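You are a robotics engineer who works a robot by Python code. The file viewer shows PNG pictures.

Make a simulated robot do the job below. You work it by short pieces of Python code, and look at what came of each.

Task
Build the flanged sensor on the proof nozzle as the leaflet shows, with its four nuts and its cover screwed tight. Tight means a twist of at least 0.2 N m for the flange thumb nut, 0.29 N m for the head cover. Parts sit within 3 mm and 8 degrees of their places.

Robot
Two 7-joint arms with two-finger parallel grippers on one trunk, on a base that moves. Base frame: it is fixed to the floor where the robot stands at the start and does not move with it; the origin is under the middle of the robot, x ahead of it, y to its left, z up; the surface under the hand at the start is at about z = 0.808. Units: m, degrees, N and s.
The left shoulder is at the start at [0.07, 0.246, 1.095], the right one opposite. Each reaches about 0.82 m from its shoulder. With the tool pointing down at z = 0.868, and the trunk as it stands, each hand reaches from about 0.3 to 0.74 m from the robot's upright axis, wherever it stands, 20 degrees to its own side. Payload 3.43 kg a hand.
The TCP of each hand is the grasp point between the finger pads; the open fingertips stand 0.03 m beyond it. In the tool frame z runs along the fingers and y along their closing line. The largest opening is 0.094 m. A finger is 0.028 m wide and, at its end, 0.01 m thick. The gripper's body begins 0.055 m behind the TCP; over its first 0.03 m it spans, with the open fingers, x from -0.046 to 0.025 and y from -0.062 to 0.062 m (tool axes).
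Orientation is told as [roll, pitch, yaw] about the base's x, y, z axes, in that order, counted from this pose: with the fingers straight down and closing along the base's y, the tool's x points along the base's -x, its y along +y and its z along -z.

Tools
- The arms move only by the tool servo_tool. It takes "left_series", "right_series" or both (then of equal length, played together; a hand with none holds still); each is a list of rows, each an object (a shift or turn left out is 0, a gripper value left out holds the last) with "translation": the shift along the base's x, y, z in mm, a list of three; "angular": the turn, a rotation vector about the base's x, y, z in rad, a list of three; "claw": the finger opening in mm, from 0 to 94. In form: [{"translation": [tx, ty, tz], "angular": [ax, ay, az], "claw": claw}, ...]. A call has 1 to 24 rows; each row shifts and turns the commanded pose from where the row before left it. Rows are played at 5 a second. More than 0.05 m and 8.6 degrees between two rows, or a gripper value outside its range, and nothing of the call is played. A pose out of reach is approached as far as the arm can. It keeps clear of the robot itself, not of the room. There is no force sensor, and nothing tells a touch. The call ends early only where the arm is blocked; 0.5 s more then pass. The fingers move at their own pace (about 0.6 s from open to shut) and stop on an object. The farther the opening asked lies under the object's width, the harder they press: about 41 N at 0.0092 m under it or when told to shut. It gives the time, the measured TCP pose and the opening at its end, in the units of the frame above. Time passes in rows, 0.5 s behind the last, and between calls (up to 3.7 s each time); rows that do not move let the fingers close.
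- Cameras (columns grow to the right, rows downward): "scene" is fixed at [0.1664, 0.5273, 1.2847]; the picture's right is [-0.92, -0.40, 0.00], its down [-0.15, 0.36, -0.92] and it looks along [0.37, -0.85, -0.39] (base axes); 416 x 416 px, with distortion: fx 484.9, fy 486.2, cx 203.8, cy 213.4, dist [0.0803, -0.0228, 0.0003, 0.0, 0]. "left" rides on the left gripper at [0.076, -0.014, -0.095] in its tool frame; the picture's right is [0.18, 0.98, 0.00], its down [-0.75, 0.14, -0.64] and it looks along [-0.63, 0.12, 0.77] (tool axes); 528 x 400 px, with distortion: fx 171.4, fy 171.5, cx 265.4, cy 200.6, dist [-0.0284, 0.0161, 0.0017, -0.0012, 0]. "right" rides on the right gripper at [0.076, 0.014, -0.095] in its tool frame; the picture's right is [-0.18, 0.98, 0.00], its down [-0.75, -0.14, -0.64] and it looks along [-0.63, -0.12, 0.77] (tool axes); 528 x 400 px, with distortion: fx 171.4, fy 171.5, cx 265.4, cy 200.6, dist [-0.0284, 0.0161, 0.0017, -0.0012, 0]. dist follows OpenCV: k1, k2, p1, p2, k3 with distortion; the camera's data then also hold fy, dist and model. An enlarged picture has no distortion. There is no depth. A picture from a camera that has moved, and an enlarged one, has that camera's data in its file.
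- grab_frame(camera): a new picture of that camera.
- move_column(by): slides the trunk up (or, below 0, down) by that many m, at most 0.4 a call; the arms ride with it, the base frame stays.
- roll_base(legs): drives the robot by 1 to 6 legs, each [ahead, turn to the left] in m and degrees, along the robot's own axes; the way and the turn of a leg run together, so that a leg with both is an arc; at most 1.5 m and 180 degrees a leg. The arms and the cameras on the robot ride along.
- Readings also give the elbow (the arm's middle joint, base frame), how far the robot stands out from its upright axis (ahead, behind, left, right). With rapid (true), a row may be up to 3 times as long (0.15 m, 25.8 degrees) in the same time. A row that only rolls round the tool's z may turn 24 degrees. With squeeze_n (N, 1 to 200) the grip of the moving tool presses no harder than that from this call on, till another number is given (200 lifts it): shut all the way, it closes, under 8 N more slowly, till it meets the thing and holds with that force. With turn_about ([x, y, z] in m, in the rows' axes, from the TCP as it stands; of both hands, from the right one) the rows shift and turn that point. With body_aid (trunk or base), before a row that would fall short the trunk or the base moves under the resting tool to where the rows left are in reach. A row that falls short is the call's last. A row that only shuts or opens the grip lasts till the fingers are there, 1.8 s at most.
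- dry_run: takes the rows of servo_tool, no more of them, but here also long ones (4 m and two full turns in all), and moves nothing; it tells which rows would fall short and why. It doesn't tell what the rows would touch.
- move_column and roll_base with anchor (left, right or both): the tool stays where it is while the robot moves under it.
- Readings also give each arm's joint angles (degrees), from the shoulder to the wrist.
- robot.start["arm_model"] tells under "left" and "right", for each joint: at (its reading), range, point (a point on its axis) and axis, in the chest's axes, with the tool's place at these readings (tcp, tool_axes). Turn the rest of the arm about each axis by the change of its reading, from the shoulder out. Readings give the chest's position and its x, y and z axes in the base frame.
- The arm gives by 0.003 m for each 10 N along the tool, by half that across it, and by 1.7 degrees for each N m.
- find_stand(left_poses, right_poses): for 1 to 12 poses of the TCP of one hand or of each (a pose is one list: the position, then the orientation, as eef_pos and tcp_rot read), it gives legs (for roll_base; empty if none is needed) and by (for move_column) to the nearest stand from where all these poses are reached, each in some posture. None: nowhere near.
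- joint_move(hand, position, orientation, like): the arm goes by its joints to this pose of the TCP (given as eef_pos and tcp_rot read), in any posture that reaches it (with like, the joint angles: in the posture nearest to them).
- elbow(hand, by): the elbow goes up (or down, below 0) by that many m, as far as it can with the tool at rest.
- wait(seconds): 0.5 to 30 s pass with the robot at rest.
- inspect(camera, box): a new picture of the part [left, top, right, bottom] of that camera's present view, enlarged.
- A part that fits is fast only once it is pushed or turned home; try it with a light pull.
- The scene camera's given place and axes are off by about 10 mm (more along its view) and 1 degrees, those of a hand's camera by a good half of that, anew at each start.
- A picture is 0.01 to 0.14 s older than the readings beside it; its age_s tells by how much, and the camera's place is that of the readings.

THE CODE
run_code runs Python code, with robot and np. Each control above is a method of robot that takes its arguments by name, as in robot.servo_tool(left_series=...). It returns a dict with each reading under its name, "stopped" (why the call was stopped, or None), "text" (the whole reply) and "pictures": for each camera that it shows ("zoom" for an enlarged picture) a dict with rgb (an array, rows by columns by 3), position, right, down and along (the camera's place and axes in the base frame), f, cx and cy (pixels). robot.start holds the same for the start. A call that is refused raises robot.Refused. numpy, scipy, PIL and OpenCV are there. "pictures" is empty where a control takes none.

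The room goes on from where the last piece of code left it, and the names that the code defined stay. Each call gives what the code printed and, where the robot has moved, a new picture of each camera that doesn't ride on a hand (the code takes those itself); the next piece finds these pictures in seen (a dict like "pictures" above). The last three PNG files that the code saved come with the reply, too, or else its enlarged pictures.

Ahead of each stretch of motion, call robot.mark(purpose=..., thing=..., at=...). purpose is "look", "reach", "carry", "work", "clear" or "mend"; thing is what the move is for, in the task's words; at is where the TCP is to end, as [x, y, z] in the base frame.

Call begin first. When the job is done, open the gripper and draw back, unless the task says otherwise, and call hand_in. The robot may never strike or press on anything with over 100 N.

Request:
begin()

```text
The code runs in /workdir/runs/start0.
time: 0.0
left_eef_pos: [0.4631, -0.0341, 1.2074]
left_tcp_rot: [0.3, -0.2, -0.1]
left_opening: 0.0941
left_joint angles: [161.9, -7.9, 42.3, 68.5, 28.9, -112.1, 78.7]
left_elbow: [0.1765, 0.1877, 1.3579]
right_eef_pos: [0.3302, -0.488, 1.202]
right_tcp_rot: [0.3, 1.2, -0.1]
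right_opening: 0.0937
right_joint angles: [171.9, -13.9, -59.5, 99.9, 48.3, -107.0, -25.9]
right_elbow: [0.1242, -0.2041, 1.375]
trunk travel left (down, up): [-0.675, 0.165]
robot x, y, heading: [0.0005, -0.0018, 0.0]
stands out: [0.515, 0.271, 0.309, 0.55]
chest position: [0.0275, -0.0008, 1.0993]
chest axes: [[0.9997, -0.0004, -0.0251], [0.0004, 1.0, 0.0002], [0.0251, -0.0002, 0.9997]]
at 0 s; pictures: scene
```

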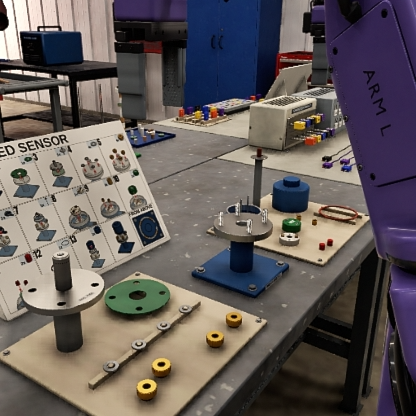

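```python
from PIL import Image
import cv2, json
print(robot.start.keys())
print(robot.start['text'])
def save(p,name,s=1):
    im=Image.fromarray(p['rgb'])
    if s!=1: im=im.resize((int(im.width*s),int(im.height*s)),Image.LANCZOS)
    im.save(name)
P={}
for c in ['scene','left','right']:
    r=robot.grab_frame(camera=c)
    P[c]=r['pictures'][c]
    print(c,{k:v for k,v in P[c].items() if k!='rgb'})
    save(P[c],c+'.png',2)
print(robot.start['arm_model'])
```

```text
dict_keys(['stopped', 'text', 'time', 'left_eef_pos', 'left_tcp_rot', 'left_opening', 'left_joint angles', 'left_elbow', 'right_eef_pos', 'right_tcp_rot', 'right_opening', 'right_joint angles', 'right_elbow', 'trunk travel left (down, up)', 'robot x, y, heading', 'stands out', 'chest position', 'chest axes', 'pictures', 'arm_model'])
time: 0.0
left_eef_pos: [0.4631, -0.0341, 1.2074]
left_tcp_rot: [0.3, -0.2, -0.1]
left_opening: 0.0941
left_joint angles: [161.9, -7.9, 42.3, 68.5, 28.9, -112.1, 78.7]
left_elbow: [0.1765, 0.1877, 1.3579]
right_eef_pos: [0.3302, -0.488, 1.202]
right_tcp_rot: [0.3, 1.2, -0.1]
right_opening: 0.0937
right_joint angles: [171.9, -13.9, -59.5, 99.9, 48.3, -107.0, -25.9]
right_elbow: [0.1242, -0.2041, 1.375]
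trunk travel left (down, up): [-0.675, 0.165]
robot x, y, heading: [0.0005, -0.0018, 0.0]
stands out: [0.515, 0.271, 0.309, 0.55]
chest position: [0.0275, -0.0008, 1.0993]
chest axes: [[0.9997, -0.0004, -0.0251], [0.0004, 1.0, 0.0002], [0.0251, -0.0002, 0.9997]]
scene {'position': array([0.1664, 0.5273, 1.2847]), 'right': array([-0.9176, -0.3976,  0.    ]), 'down': array([-0.1547,  0.3571, -0.9212]), 'along': array([ 0.3663, -0.8452, -0.3892]), 'f': 484.9, 'cx': 203.8, 'cy': 213.4, 'fy': 486.2, 'dist': array([ 0.0803, -0.0228,  0.0003,  0.    ,  0.    ]), 'model': 'radial', 'age_s': 0.052}
left {'position': array([ 0.3855, -0.0497,  1.303 ]), 'right': array([-0.1824,  0.9832,  0.0057]), 'down': array([0.7516, 0.1358, 0.6455]), 'along': array([ 0.6339,  0.1221, -0.7637]), 'f': 171.4, 'cx': 265.4, 'cy': 200.6, 'fy': 171.5, 'dist': array([-0.0284,  0.0161,  0.0017, -0.0012,  0.    ]), 'model': 'radial', 'age_s': 0.052}
right {'position': array([ 0.2562, -0.4744,  1.2976]), 'right': array([1.834e-01, 9.831e-01, 2.000e-04]), 'down': array([ 0.7672, -0.1433,  0.6252]), 'along': array([ 0.6146, -0.1145, -0.7805]), 'f': 171.4, 'cx': 265.4, 'cy': 200.6, 'fy': 171.5, 'dist': array([-0.0284,  0.0161,  0.0017, -0.0012,  0.    ]), 'model': 'radial', 'age_s': 0.033}
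{'left': {'at': [161.94, -7.92, 42.31, 68.51, 28.93, -112.14, 78.68], 'range': [[-66.0, 170.0], [-23.0, 147.0], [-147.0, 147.0], [2.0, 144.0], [-164.0, 164.0], [-164.0, 164.0], [-172.0, 172.0]], 'point': [[0.0426, 0.1773, -0.0031], [0.0426, 0.2465, -0.0031], [0.0672, 0.2346, 0.0794], [0.1449, 0.1869, 0.2628], [0.2243, 0.1185, 0.2996], [0.3923, -0.034, 0.3151], [0.3952, -0.0338, 0.2602]], 'axis': [[0.0, -1.0, 0.0002], [-0.9582, 0.0001, 0.2861], [-0.2834, 0.1376, -0.9491], [0.6742, 0.7324, -0.0951], [-0.7385, 0.6708, -0.0682], [-0.8745, -0.1709, 0.4539], [-0.0527, -0.0047, 0.9986]], 'slides': [False, False, False, False, False, False, False], 'tcp': [0.4023, -0.0331, 0.1254], 'tool_axes': [[-0.9986, 0.0018, -0.0527], [0.0015, 1.0, 0.0048], [0.0527, 0.0047, -0.9986]]}, 'right': {'at': [171.94, -13.91, -59.47, 99.87, 48.35, -107.01, -25.93], 'range': [[-66.0, 170.0], [-23.0, 147.0], [-147.0, 147.0], [2.0, 144.0], [-164.0, 164.0], [-164.0, 164.0], [-172.0, 172.0]], 'point': [[0.0426, -0.1768, -0.003], [0.0426, -0.246, -0.003], [0.0523, -0.2252, 0.0808], [0.0907, -0.2012, 0.2806], [0.1503, -0.291, 0.3073], [0.2643, -0.4877, 0.3027], [0.2659, -0.4875, 0.2477]], 'axis': [[0.0, -1.0, 0.0002], [0.9933, 0.0, -0.1153], [0.112, 0.2406, 0.9642], [0.8416, 0.493, -0.2207], [0.5014, -0.865, -0.0202], [-0.3635, -0.7769, -0.514], [0.0284, 0.0042, -0.9996]], 'slides': [False, False, False, False, False, False, False], 'tcp': [0.2697, -0.4869, 0.1128], 'tool_axes': [[-0.9996, -0.0009, -0.0284], [-0.001, 1.0, 0.0042], [0.0284, 0.0042, -0.9996]]}}
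at 0 s; pictures: scene.png, left.png, right.png
```

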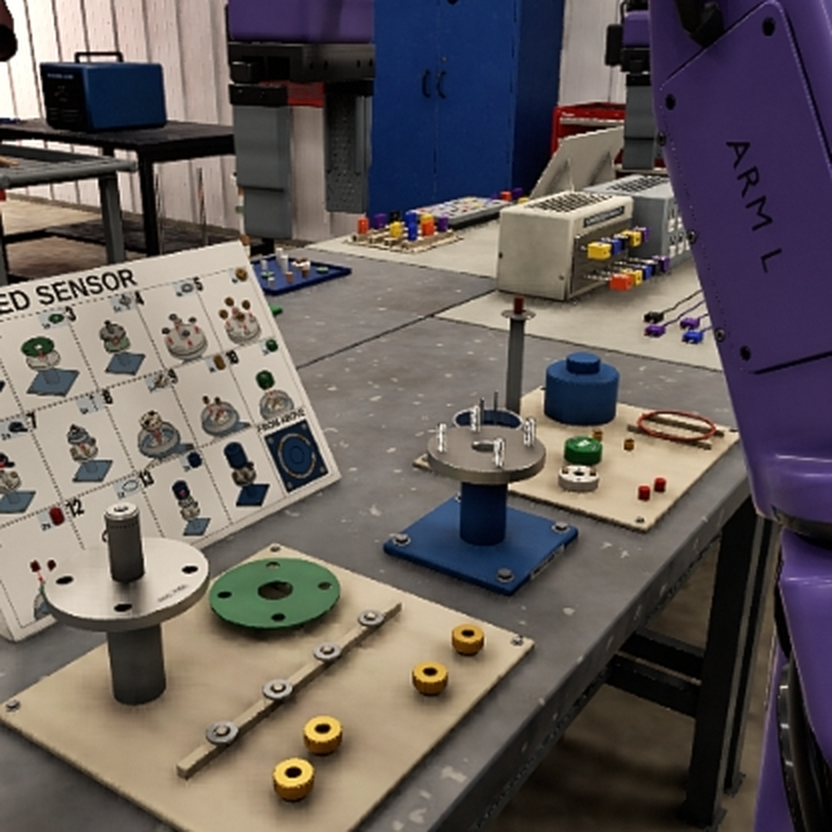

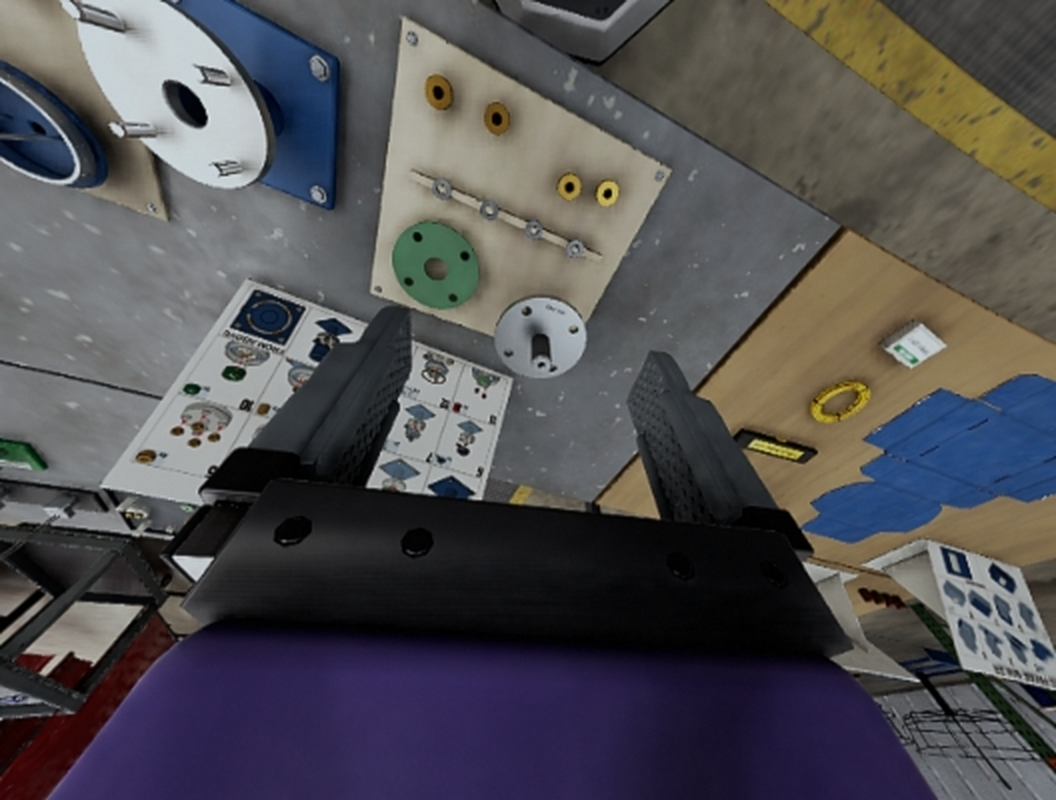

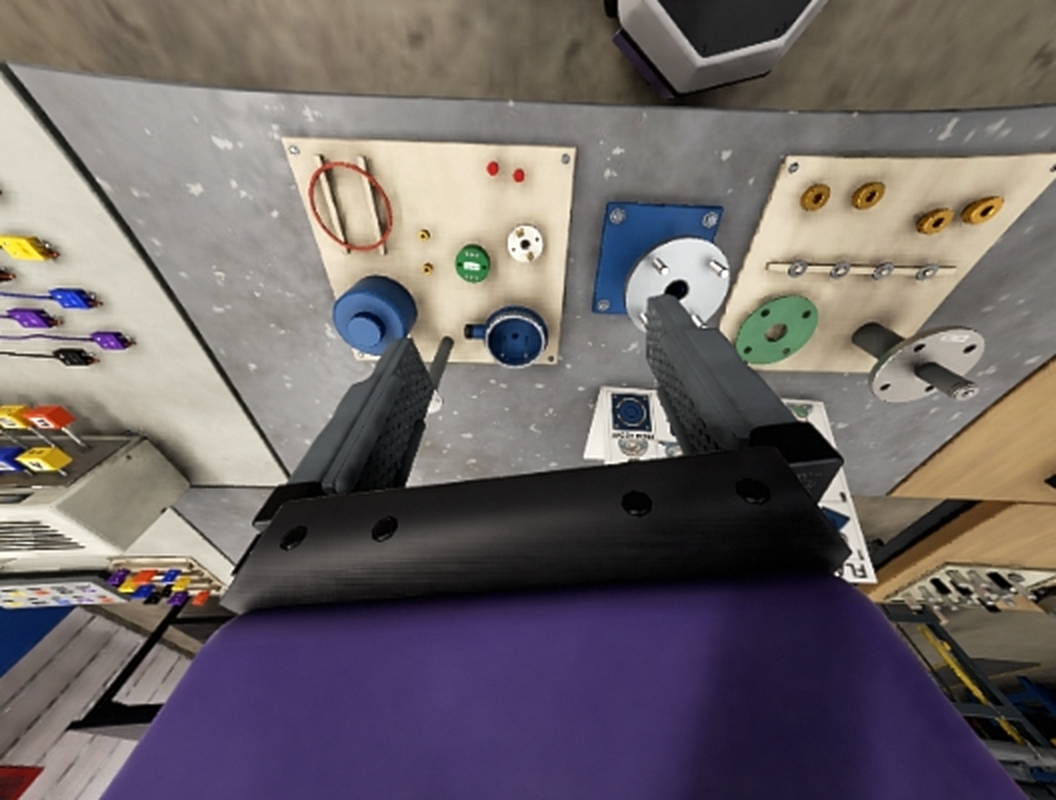

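```python
def zoom(cam,box,name,s=1):
    r=robot.inspect(camera=cam,box=box)
    p=r['pictures']['zoom']
    save(p,name,s)
    return p
z=zoom('scene',[0,115,180,295],'z1.png',2); print(z['rgb'].shape,{k:v for k,v in z.items() if k!='rgb'})
z=zoom('scene',[0,135,70,205],'z2.png',2)
z=zoom('scene',[65,125,135,195],'z3.png',2)
```

```text
(416, 416, 3) {'position': array([0.1664, 0.5273, 1.2847]), 'right': array([-0.9176, -0.3976,  0.    ]), 'down': array([-0.1547,  0.3571, -0.9212]), 'along': array([ 0.3663, -0.8452, -0.3892]), 'f': 1127.0, 'cx': 469.2, 'cy': 227.3, 'age_s': 0.052}
at 0 s; pictures: z1.png, z2.png, z3.png
```

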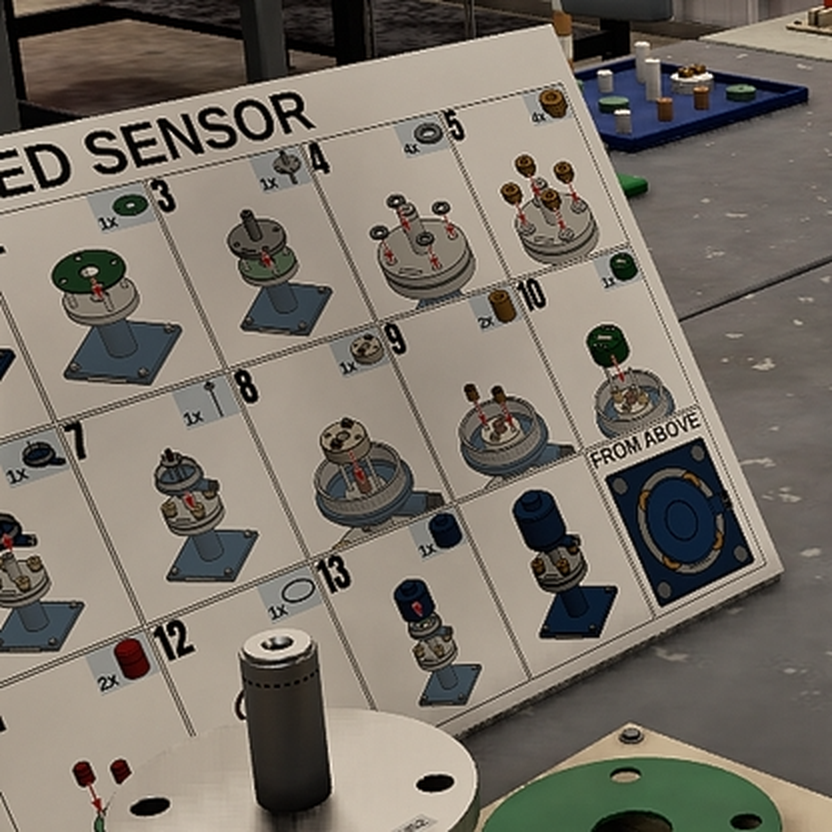

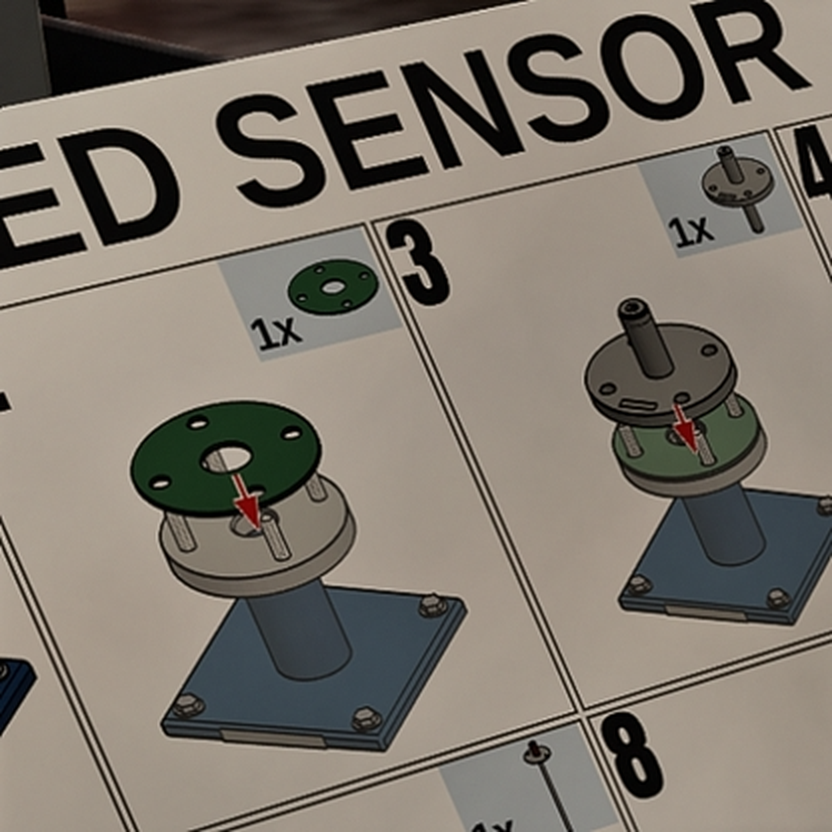

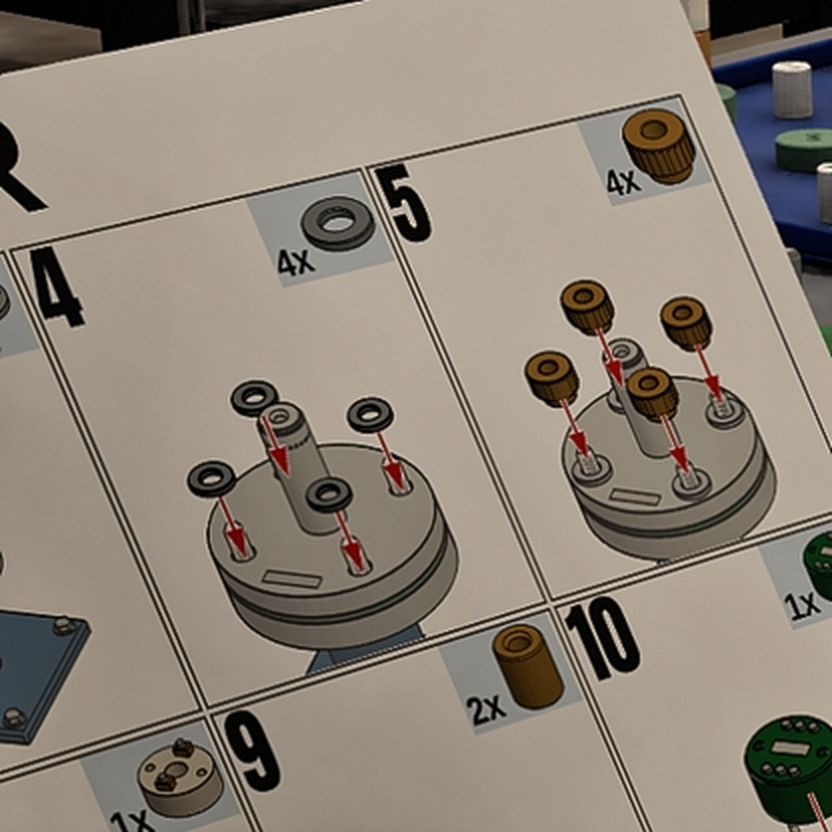

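```python
z=zoom('scene',[0,195,65,260],'z1.png',2)
z=zoom('scene',[55,175,120,240],'z2.png',2)
z=zoom('scene',[100,165,175,255],'z3.png',2)
```

```text
at 0 s; pictures: z1.png, z2.png, z3.png
```

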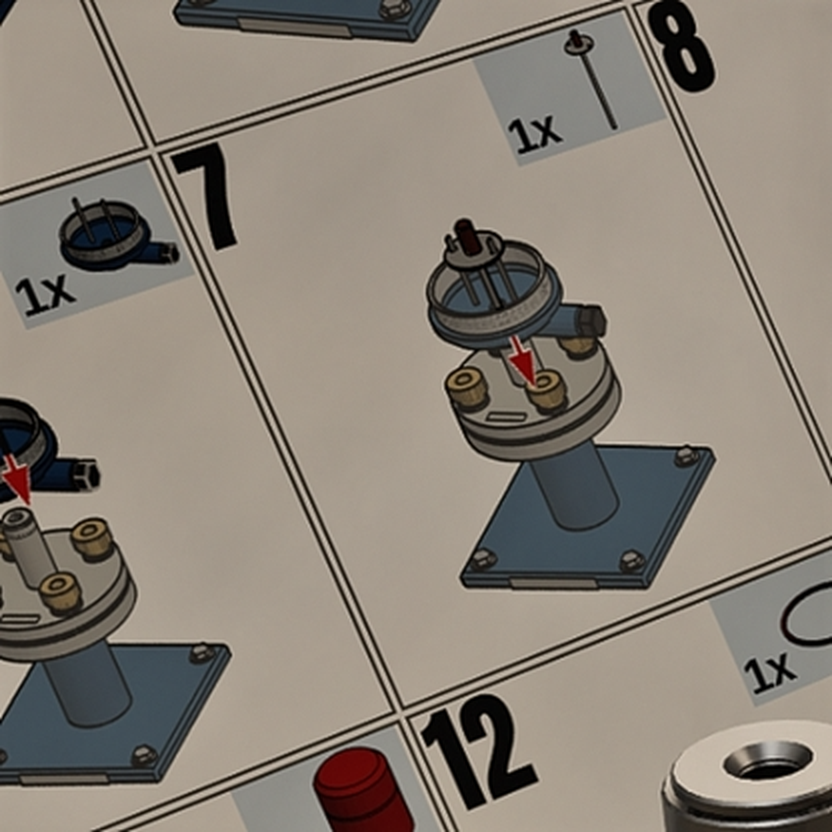

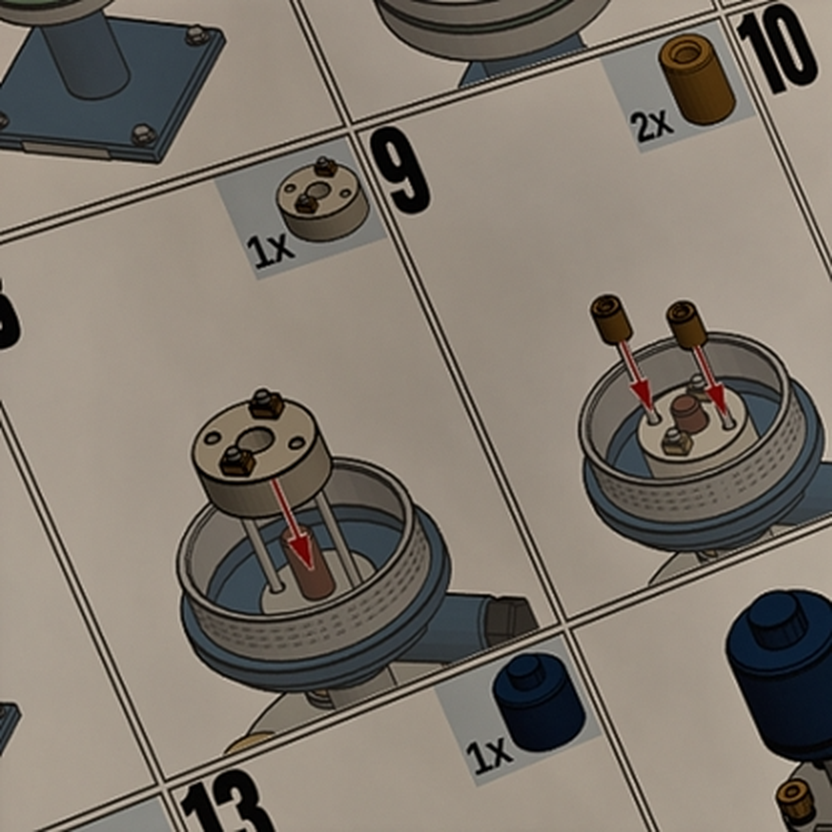

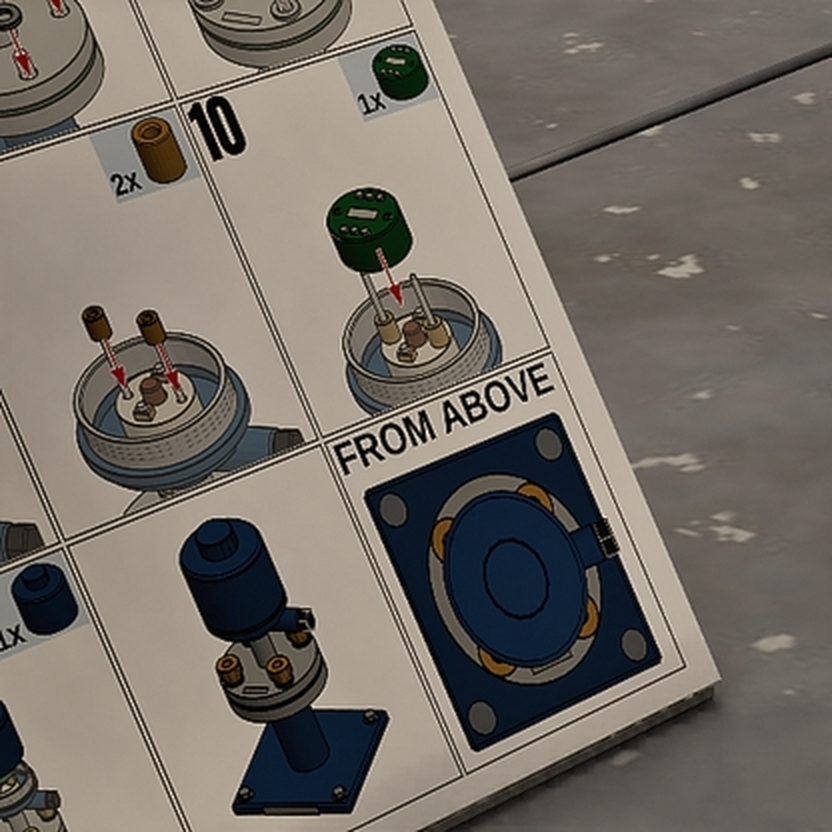

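```python
z=zoom('scene',[0,240,80,320],'z1.png',2)
z=zoom('scene',[70,210,140,280],'z2.png',2)
z=zoom('left',[170,165,270,255],'z3.png',2)
```

```text
at 0 s; pictures: z1.png, z2.png, z3.png
```

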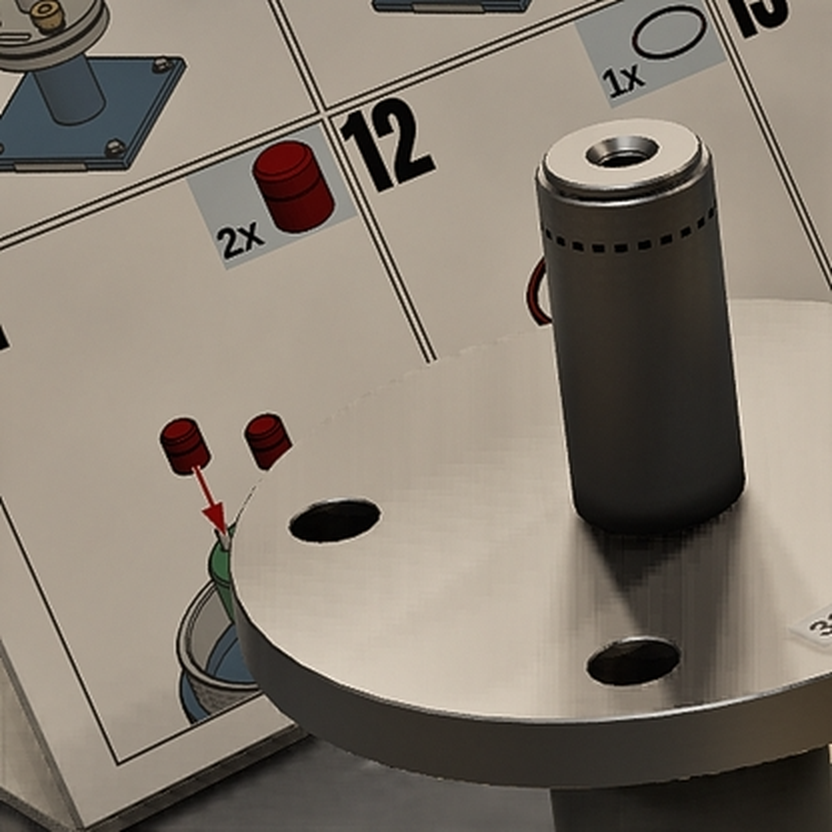

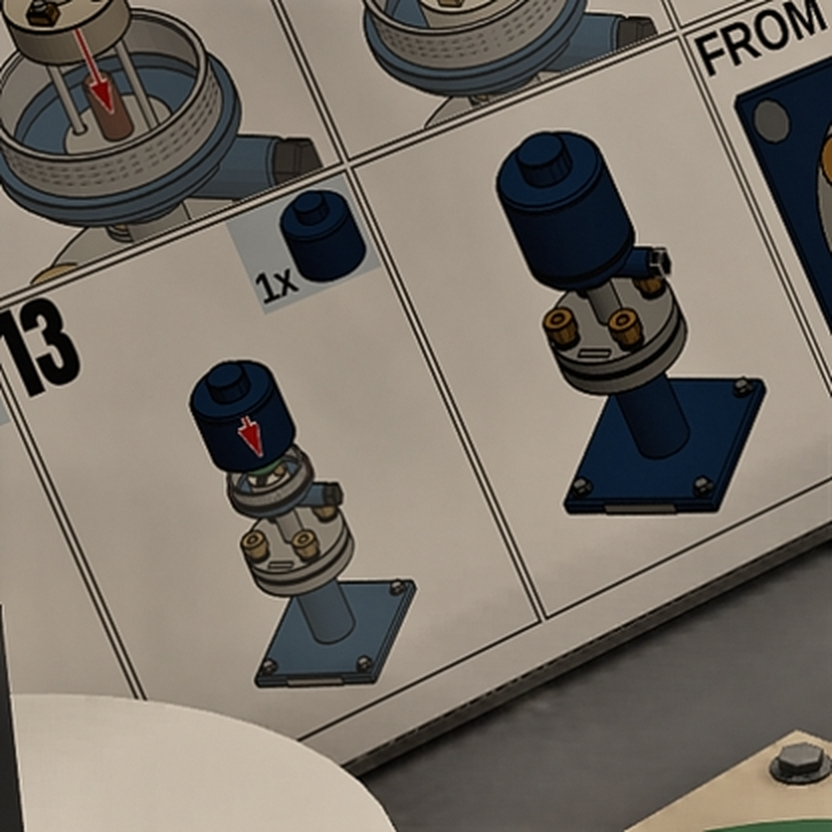

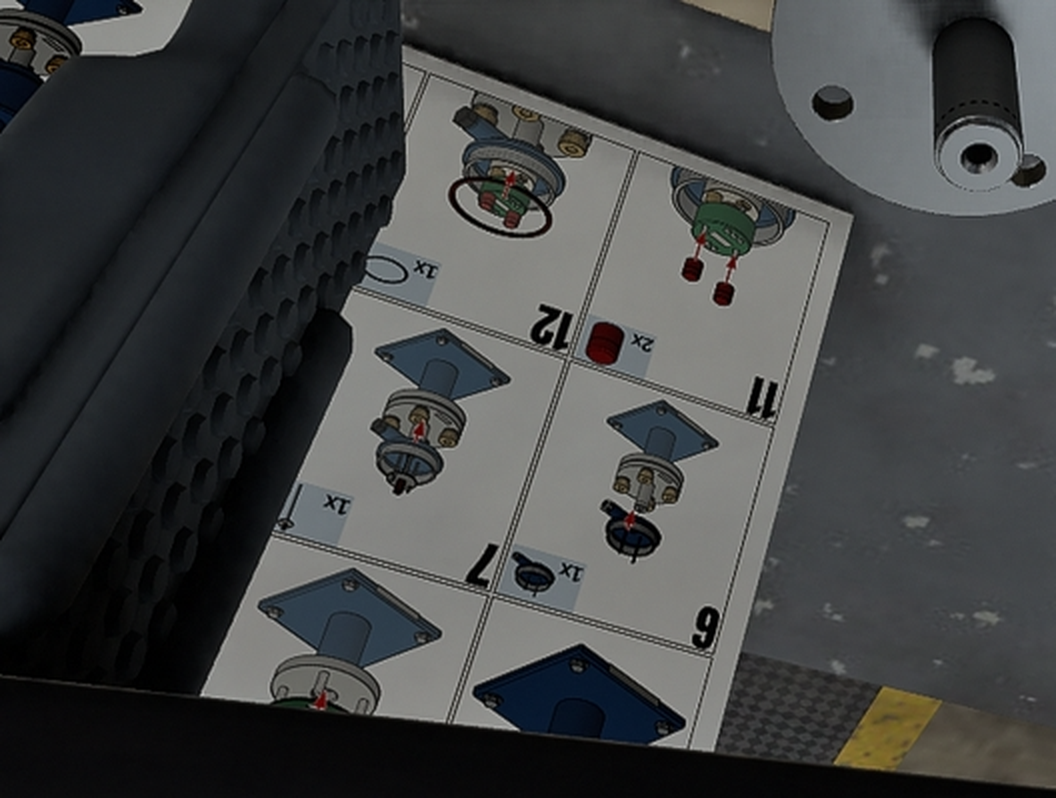

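```python
z=zoom('scene',[200,185,290,275],'z1.png',2)
z=zoom('scene',[265,170,375,280],'z2.png',2)
z=zoom('scene',[220,140,300,220],'z3.png',2)
```

```text
at 0 s; pictures: z1.png, z2.png, z3.png
```

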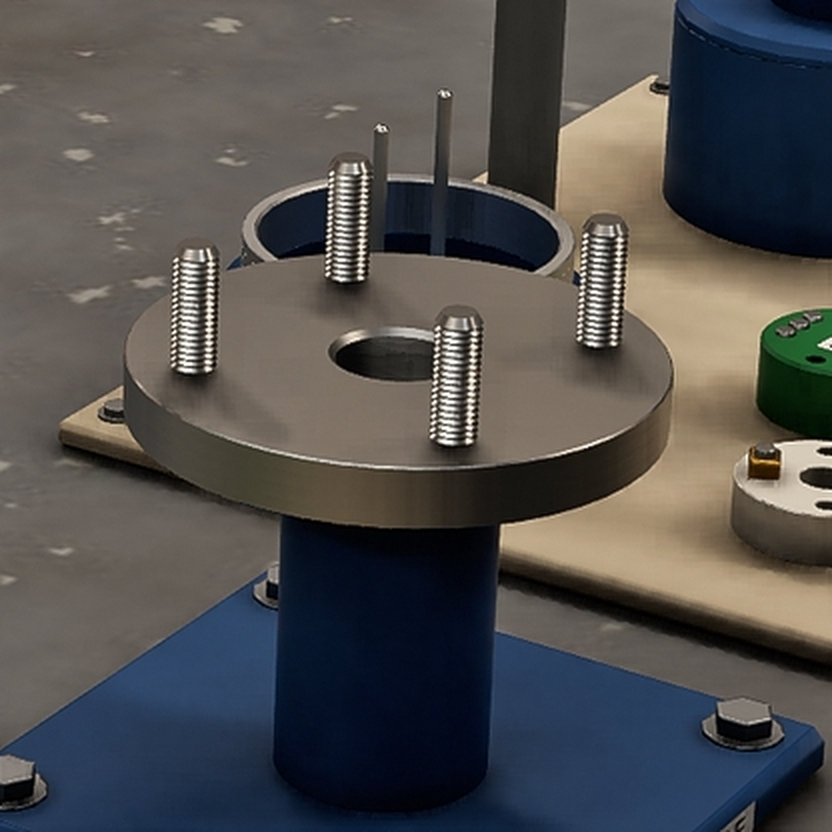

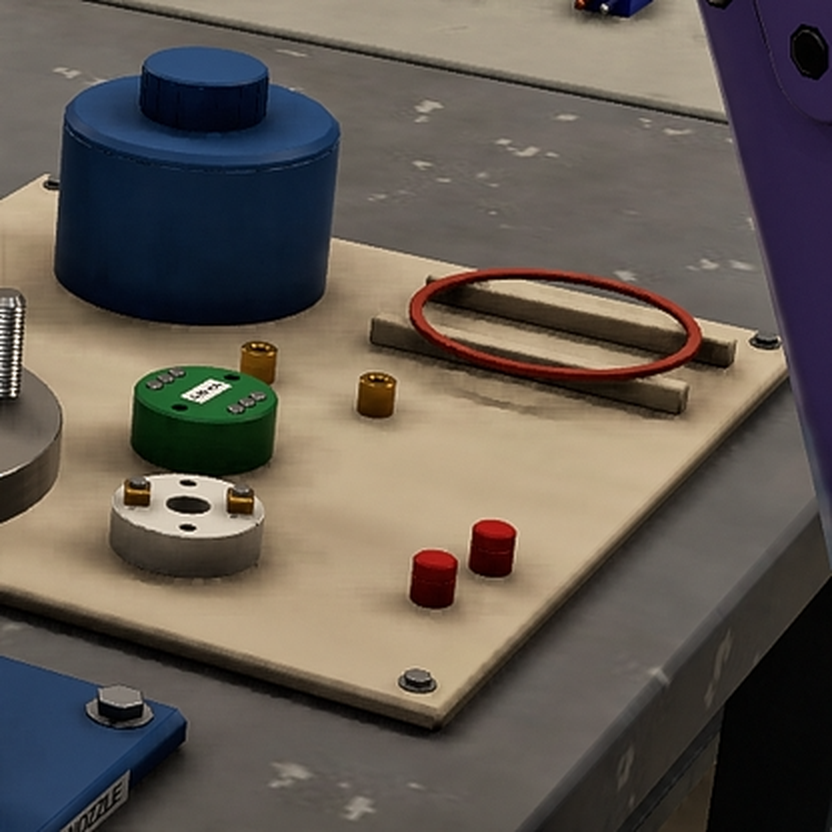

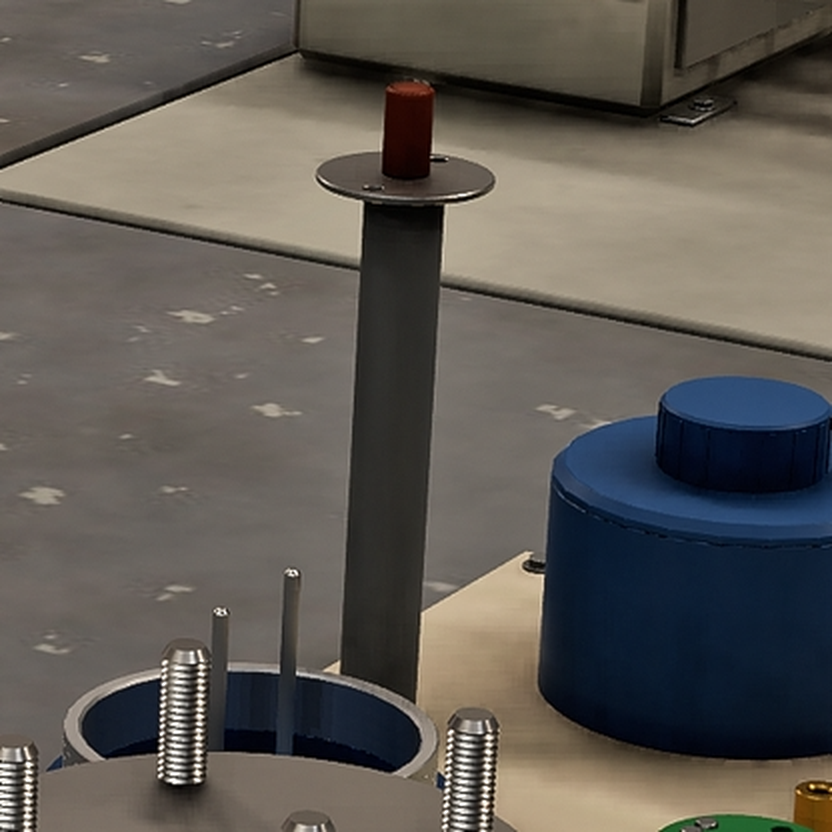

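```python
z=zoom('right',[135,62,295,200],'z1.png',2)
z=zoom('right',[215,140,285,195],'z2.png',2)
z=zoom('right',[205,105,280,150],'z3.png',2)
```

```text
at 0 s; pictures: z1.png, z2.png, z3.png
```

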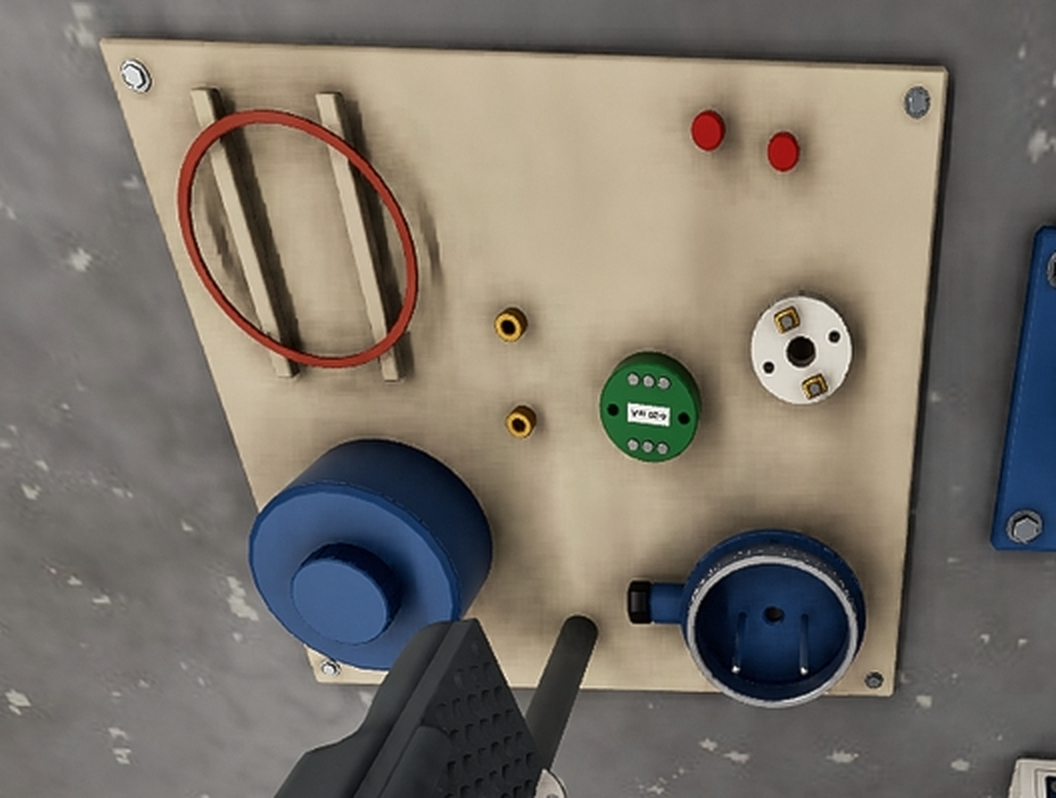

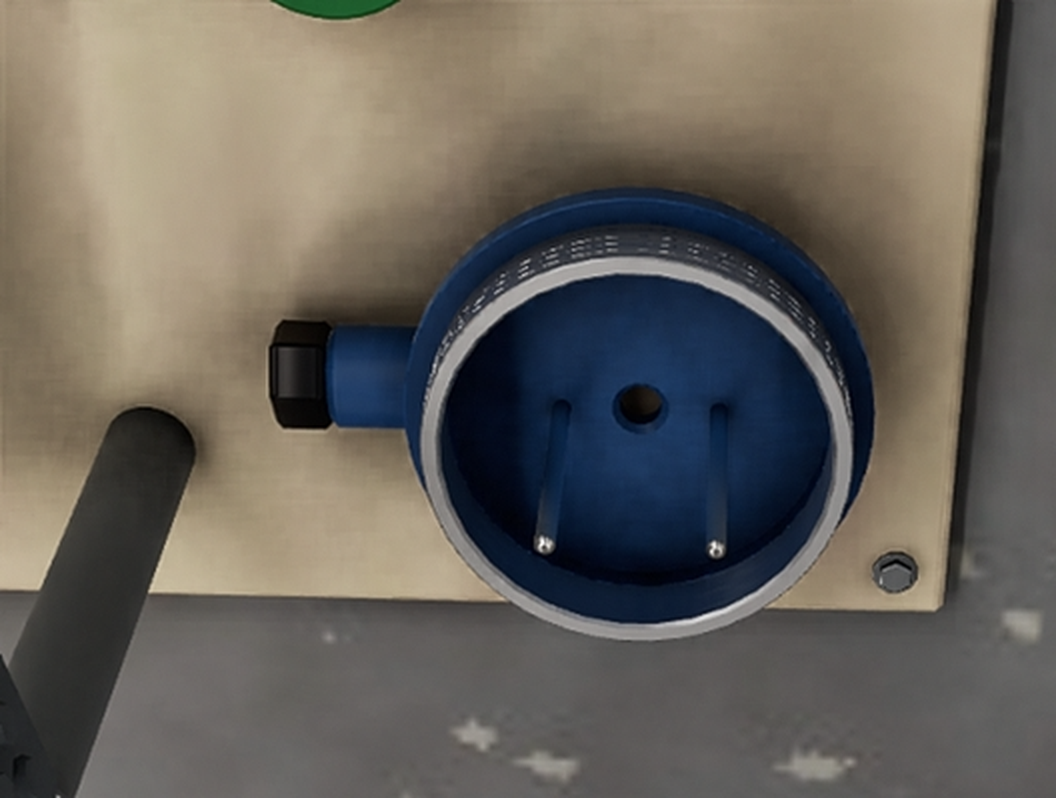

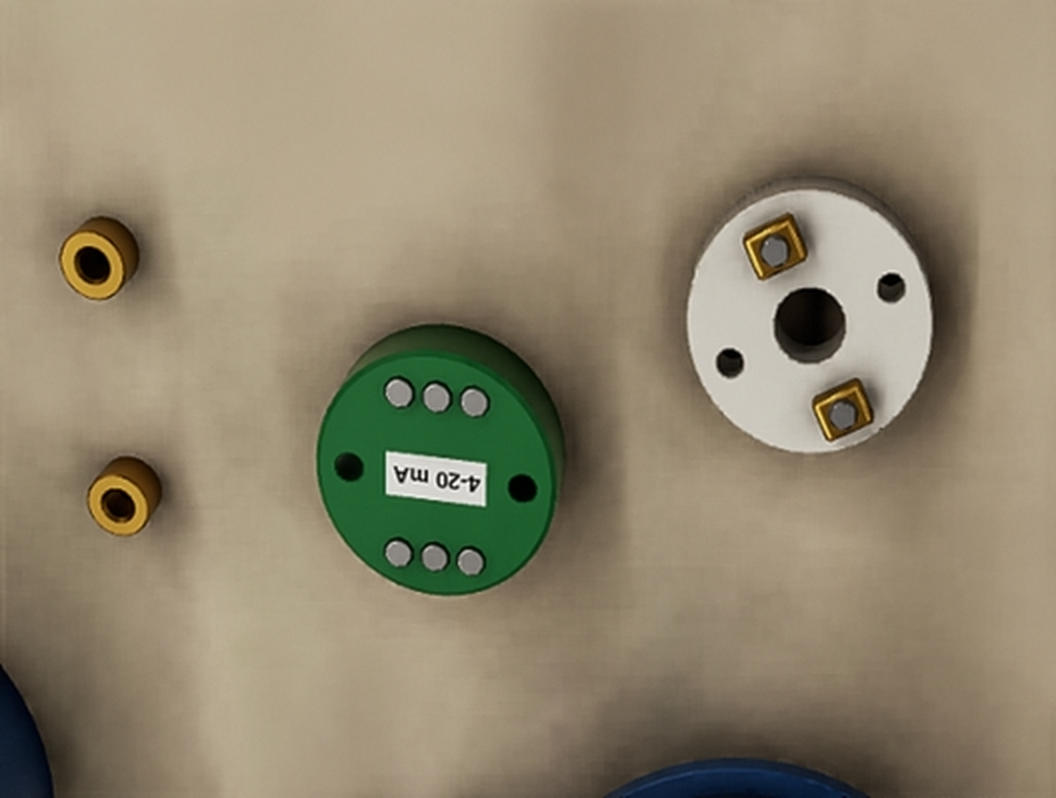

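```python
z=zoom('left',[175,0,345,195],'z1.png',2)
z=zoom('left',[20,0,180,115],'z2.png',2)
z=zoom('scene',[0,245,280,416],'z3.png',2.5)
```

```text
at 0 s; pictures: z1.png, z2.png, z3.png
```

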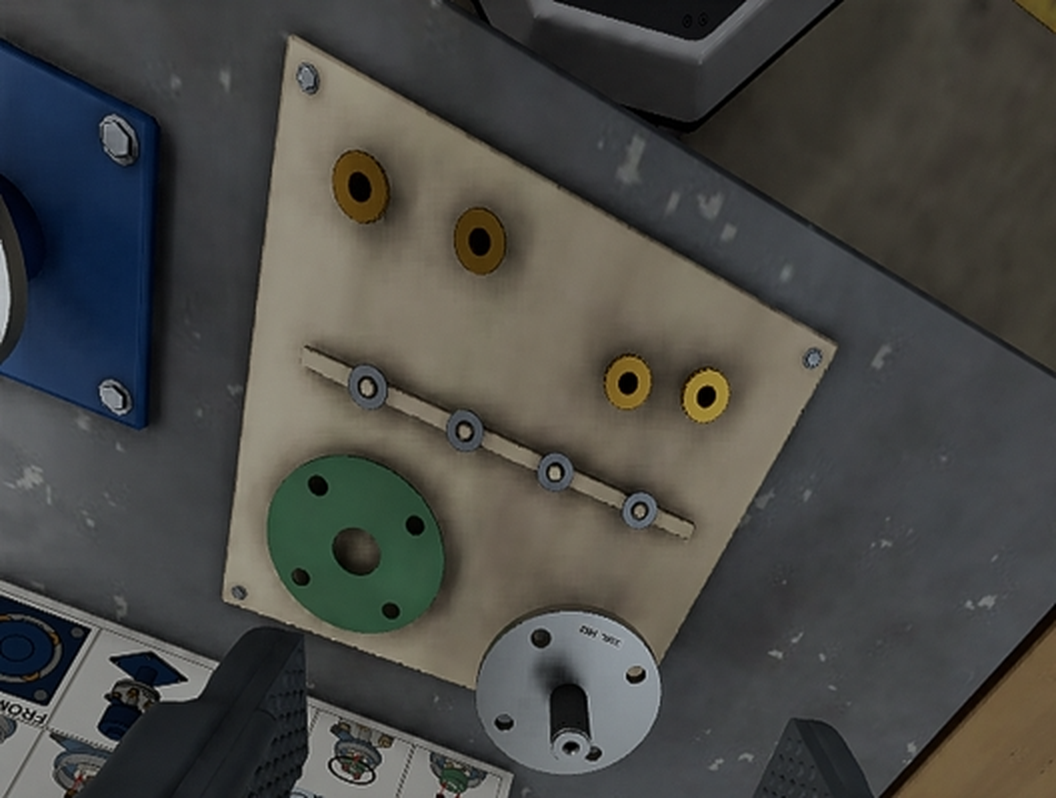

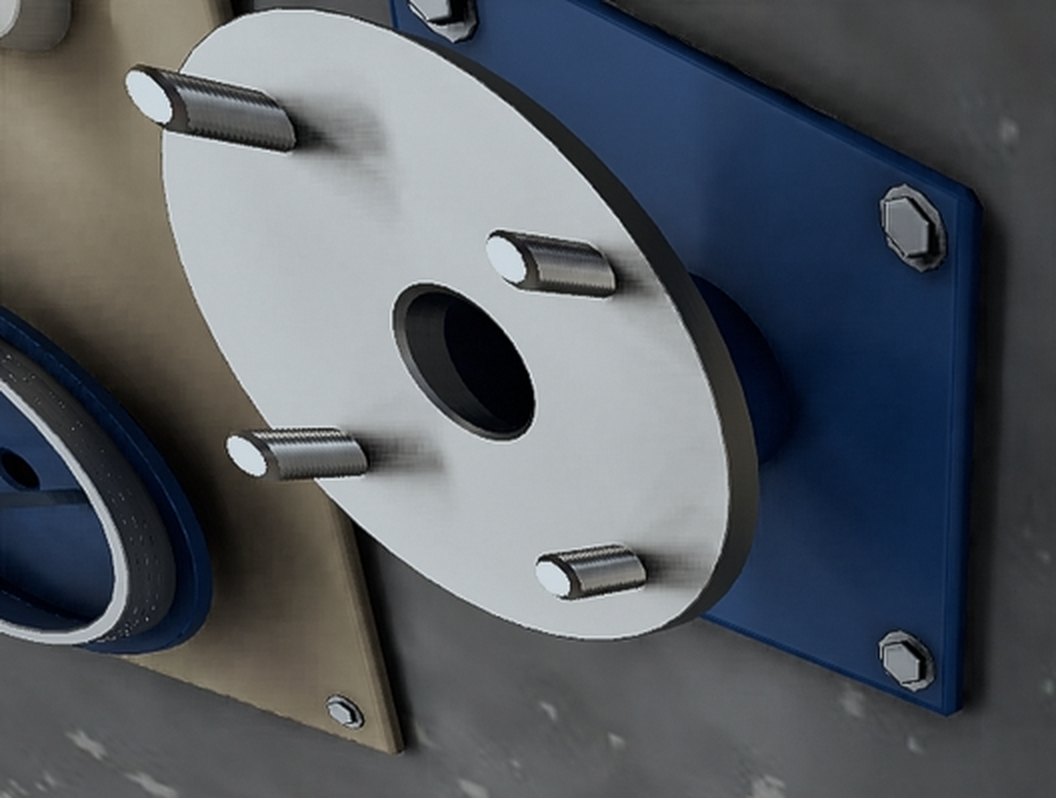

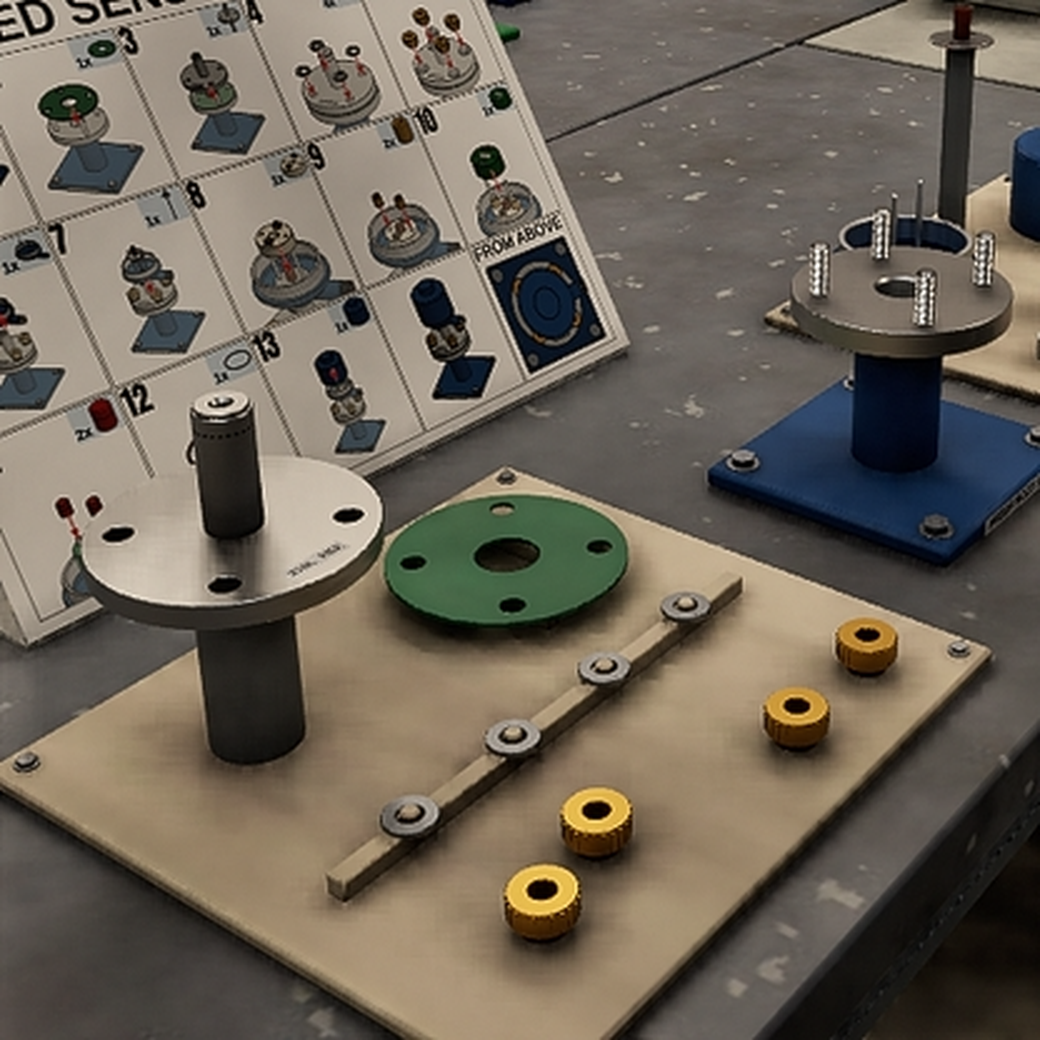

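```python
from scipy.spatial.transform import Rotation as Rot
from scipy.optimize import least_squares
np.set_printoptions(precision=4,suppress=True,linewidth=160)
def norm_pt(p,u,v):
    fy=p.get('fy',p['f'])
    if 'dist' in p:
        K=np.array([[p['f'],0,p['cx']],[0,fy,p['cy']],[0,0,1.]])
        return cv2.undistortPoints(np.array([[[u,v]]],float),K,np.array(p['dist'],float))[0,0]
    return np.array([(u-p['cx'])/p['f'],(v-p['cy'])/fy])
def camR(p): 
    M=np.stack([p['right'],p['down'],p['along']],1); U,S,V=np.linalg.svd(M); return U@V
def ray0(p,u,v):
    x,y=norm_pt(p,u,v); d=camR(p)@np.array([x,y,1.]); return np.array(p['position']),d/np.linalg.norm(d)
def tri(rays):
    A=np.zeros((3,3));b=np.zeros(3)
    for o,d in rays:
        M=np.eye(3)-np.outer(d,d);A+=M;b+=M@o
    X=np.linalg.solve(A,b)
    return X,[round(1000*np.linalg.norm(np.cross(X-o,d)),1) for o,d in rays]
def h(u,v): return (u-0.5)/2,(v-0.5)/2
pts={
 'nut1':dict(scene=(467,634),left=(438,91),right=(816,198)),
 'nut2':dict(scene=(430,672),left=(497,118),right=(870,196)),
 'nut3':dict(scene=(322,728),left=(569,186),right=(936,221)),
 'nut4':dict(scene=(293,772),left=(607,193),right=(985,210)),
 'w1':dict(scene=(371,618),left=(442,188),right=(797,269)),
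 'w4':dict(scene=(222,733),left=(574,248),right=(928,272)),
 'gasket':dict(scene=(275,591),left=(436,268),right=(777,331)),
 'neck':dict(scene=(122,511),left=(544,362),right=(966,392)),
 'noz':dict(scene=(486,446),left=(185,103),right=(677,290)),
 'block':dict(scene=(579,473),right=(525,244)),
 'tx':dict(scene=(583,443),right=(472,265)),
 'cover':dict(scene=(582,358),right=(365,328)),
 'cap1':dict(scene=(644,488),right=(519,176)),
 'cap2':dict(scene=(659,481),right=(493,169)),
 'oring':dict(scene=(677,425),right=(350,206)),
}
for k,d in pts.items():
    print(k,*tri([ray0(P[c],*h(*uv)) for c,uv in d.items()]))
```

```text
nut1 [ 0.3885 -0.1385  0.8041] [np.float64(12.0), np.float64(12.8), np.float64(5.9)]
nut2 [ 0.3981 -0.0744  0.8051] [np.float64(10.0), np.float64(11.1), np.float64(5.7)]
nut3 [0.4462 0.0206 0.8046] [np.float64(8.1), np.float64(9.1), np.float64(5.5)]
nut4 [0.444  0.0692 0.8054] [np.float64(6.9), np.float64(8.3), np.float64(5.2)]
w1 [ 0.479  -0.1333  0.7989] [np.float64(10.1), np.float64(12.5), np.float64(6.3)]
w4 [0.5169 0.0484 0.8002] [np.float64(6.5), np.float64(10.1), np.float64(6.8)]
gasket [ 0.5797 -0.1377  0.7991] [np.float64(10.0), np.float64(13.8), np.float64(8.0)]
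neck [0.6151 0.018  0.948 ] [np.float64(4.4), np.float64(7.2), np.float64(5.5)]
noz [ 0.4404 -0.3342  0.8938] [np.float64(15.2), np.float64(16.3), np.float64(6.2)]
block [ 0.3862 -0.5053  0.7864] [np.float64(7.6), np.float64(7.6)]
tx [ 0.4007 -0.5862  0.7892] [np.float64(8.7), np.float64(8.7)]
cover [ 0.4466 -0.756   0.8407] [np.float64(10.7), np.float64(10.7)]
cap1 [ 0.3068 -0.4965  0.7874] [np.float64(9.4), np.float64(9.4)]
cap2 [ 0.2944 -0.5269  0.7852] [np.float64(10.1), np.float64(10.1)]
oring [ 0.3024 -0.7266  0.7774] [np.float64(13.2), np.float64(13.2)]
at 0 s; pictures: none, as the robot has not moved
```

```python
import time, pickle, os
t=time.time()
r=robot.inspect(camera='right',box=[200,100,288,167]); print(time.time()-t); print(r.keys()); print(r['text'])
p=r['pictures']['zoom']; print({k:v for k,v in p.items() if k!='rgb'},p['rgb'].shape)
print(os.listdir('.'))
print([m for m in dir(robot) if not m.startswith('_')])
```

```text
1.1485583782196045
dict_keys(['stopped', 'text', '5.86 times; it has an f, cx and cy of its own', 'pictures'])
5.86 times; it has an f, cx and cy of its own
{'position': array([ 0.2562, -0.4744,  1.2976]), 'right': array([0.1834, 0.9831, 0.0002]), 'down': array([ 0.7672, -0.1433,  0.6252]), 'along': array([ 0.6146, -0.1145, -0.7805]), 'f': 1003.7, 'cx': 390.1, 'cy': 596.1, 'age_s': 0.033} (399, 528, 3)
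['now.json', '.link', '.new', '.mark', 'scene.png', '.shown', 'z3.png', 'z1.png', 'printed.txt', 'left.png', 'pics', 'z2.png', 'right.png']
['Refused', 'start']
at 0 s; pictures: 023_zoom.png
```

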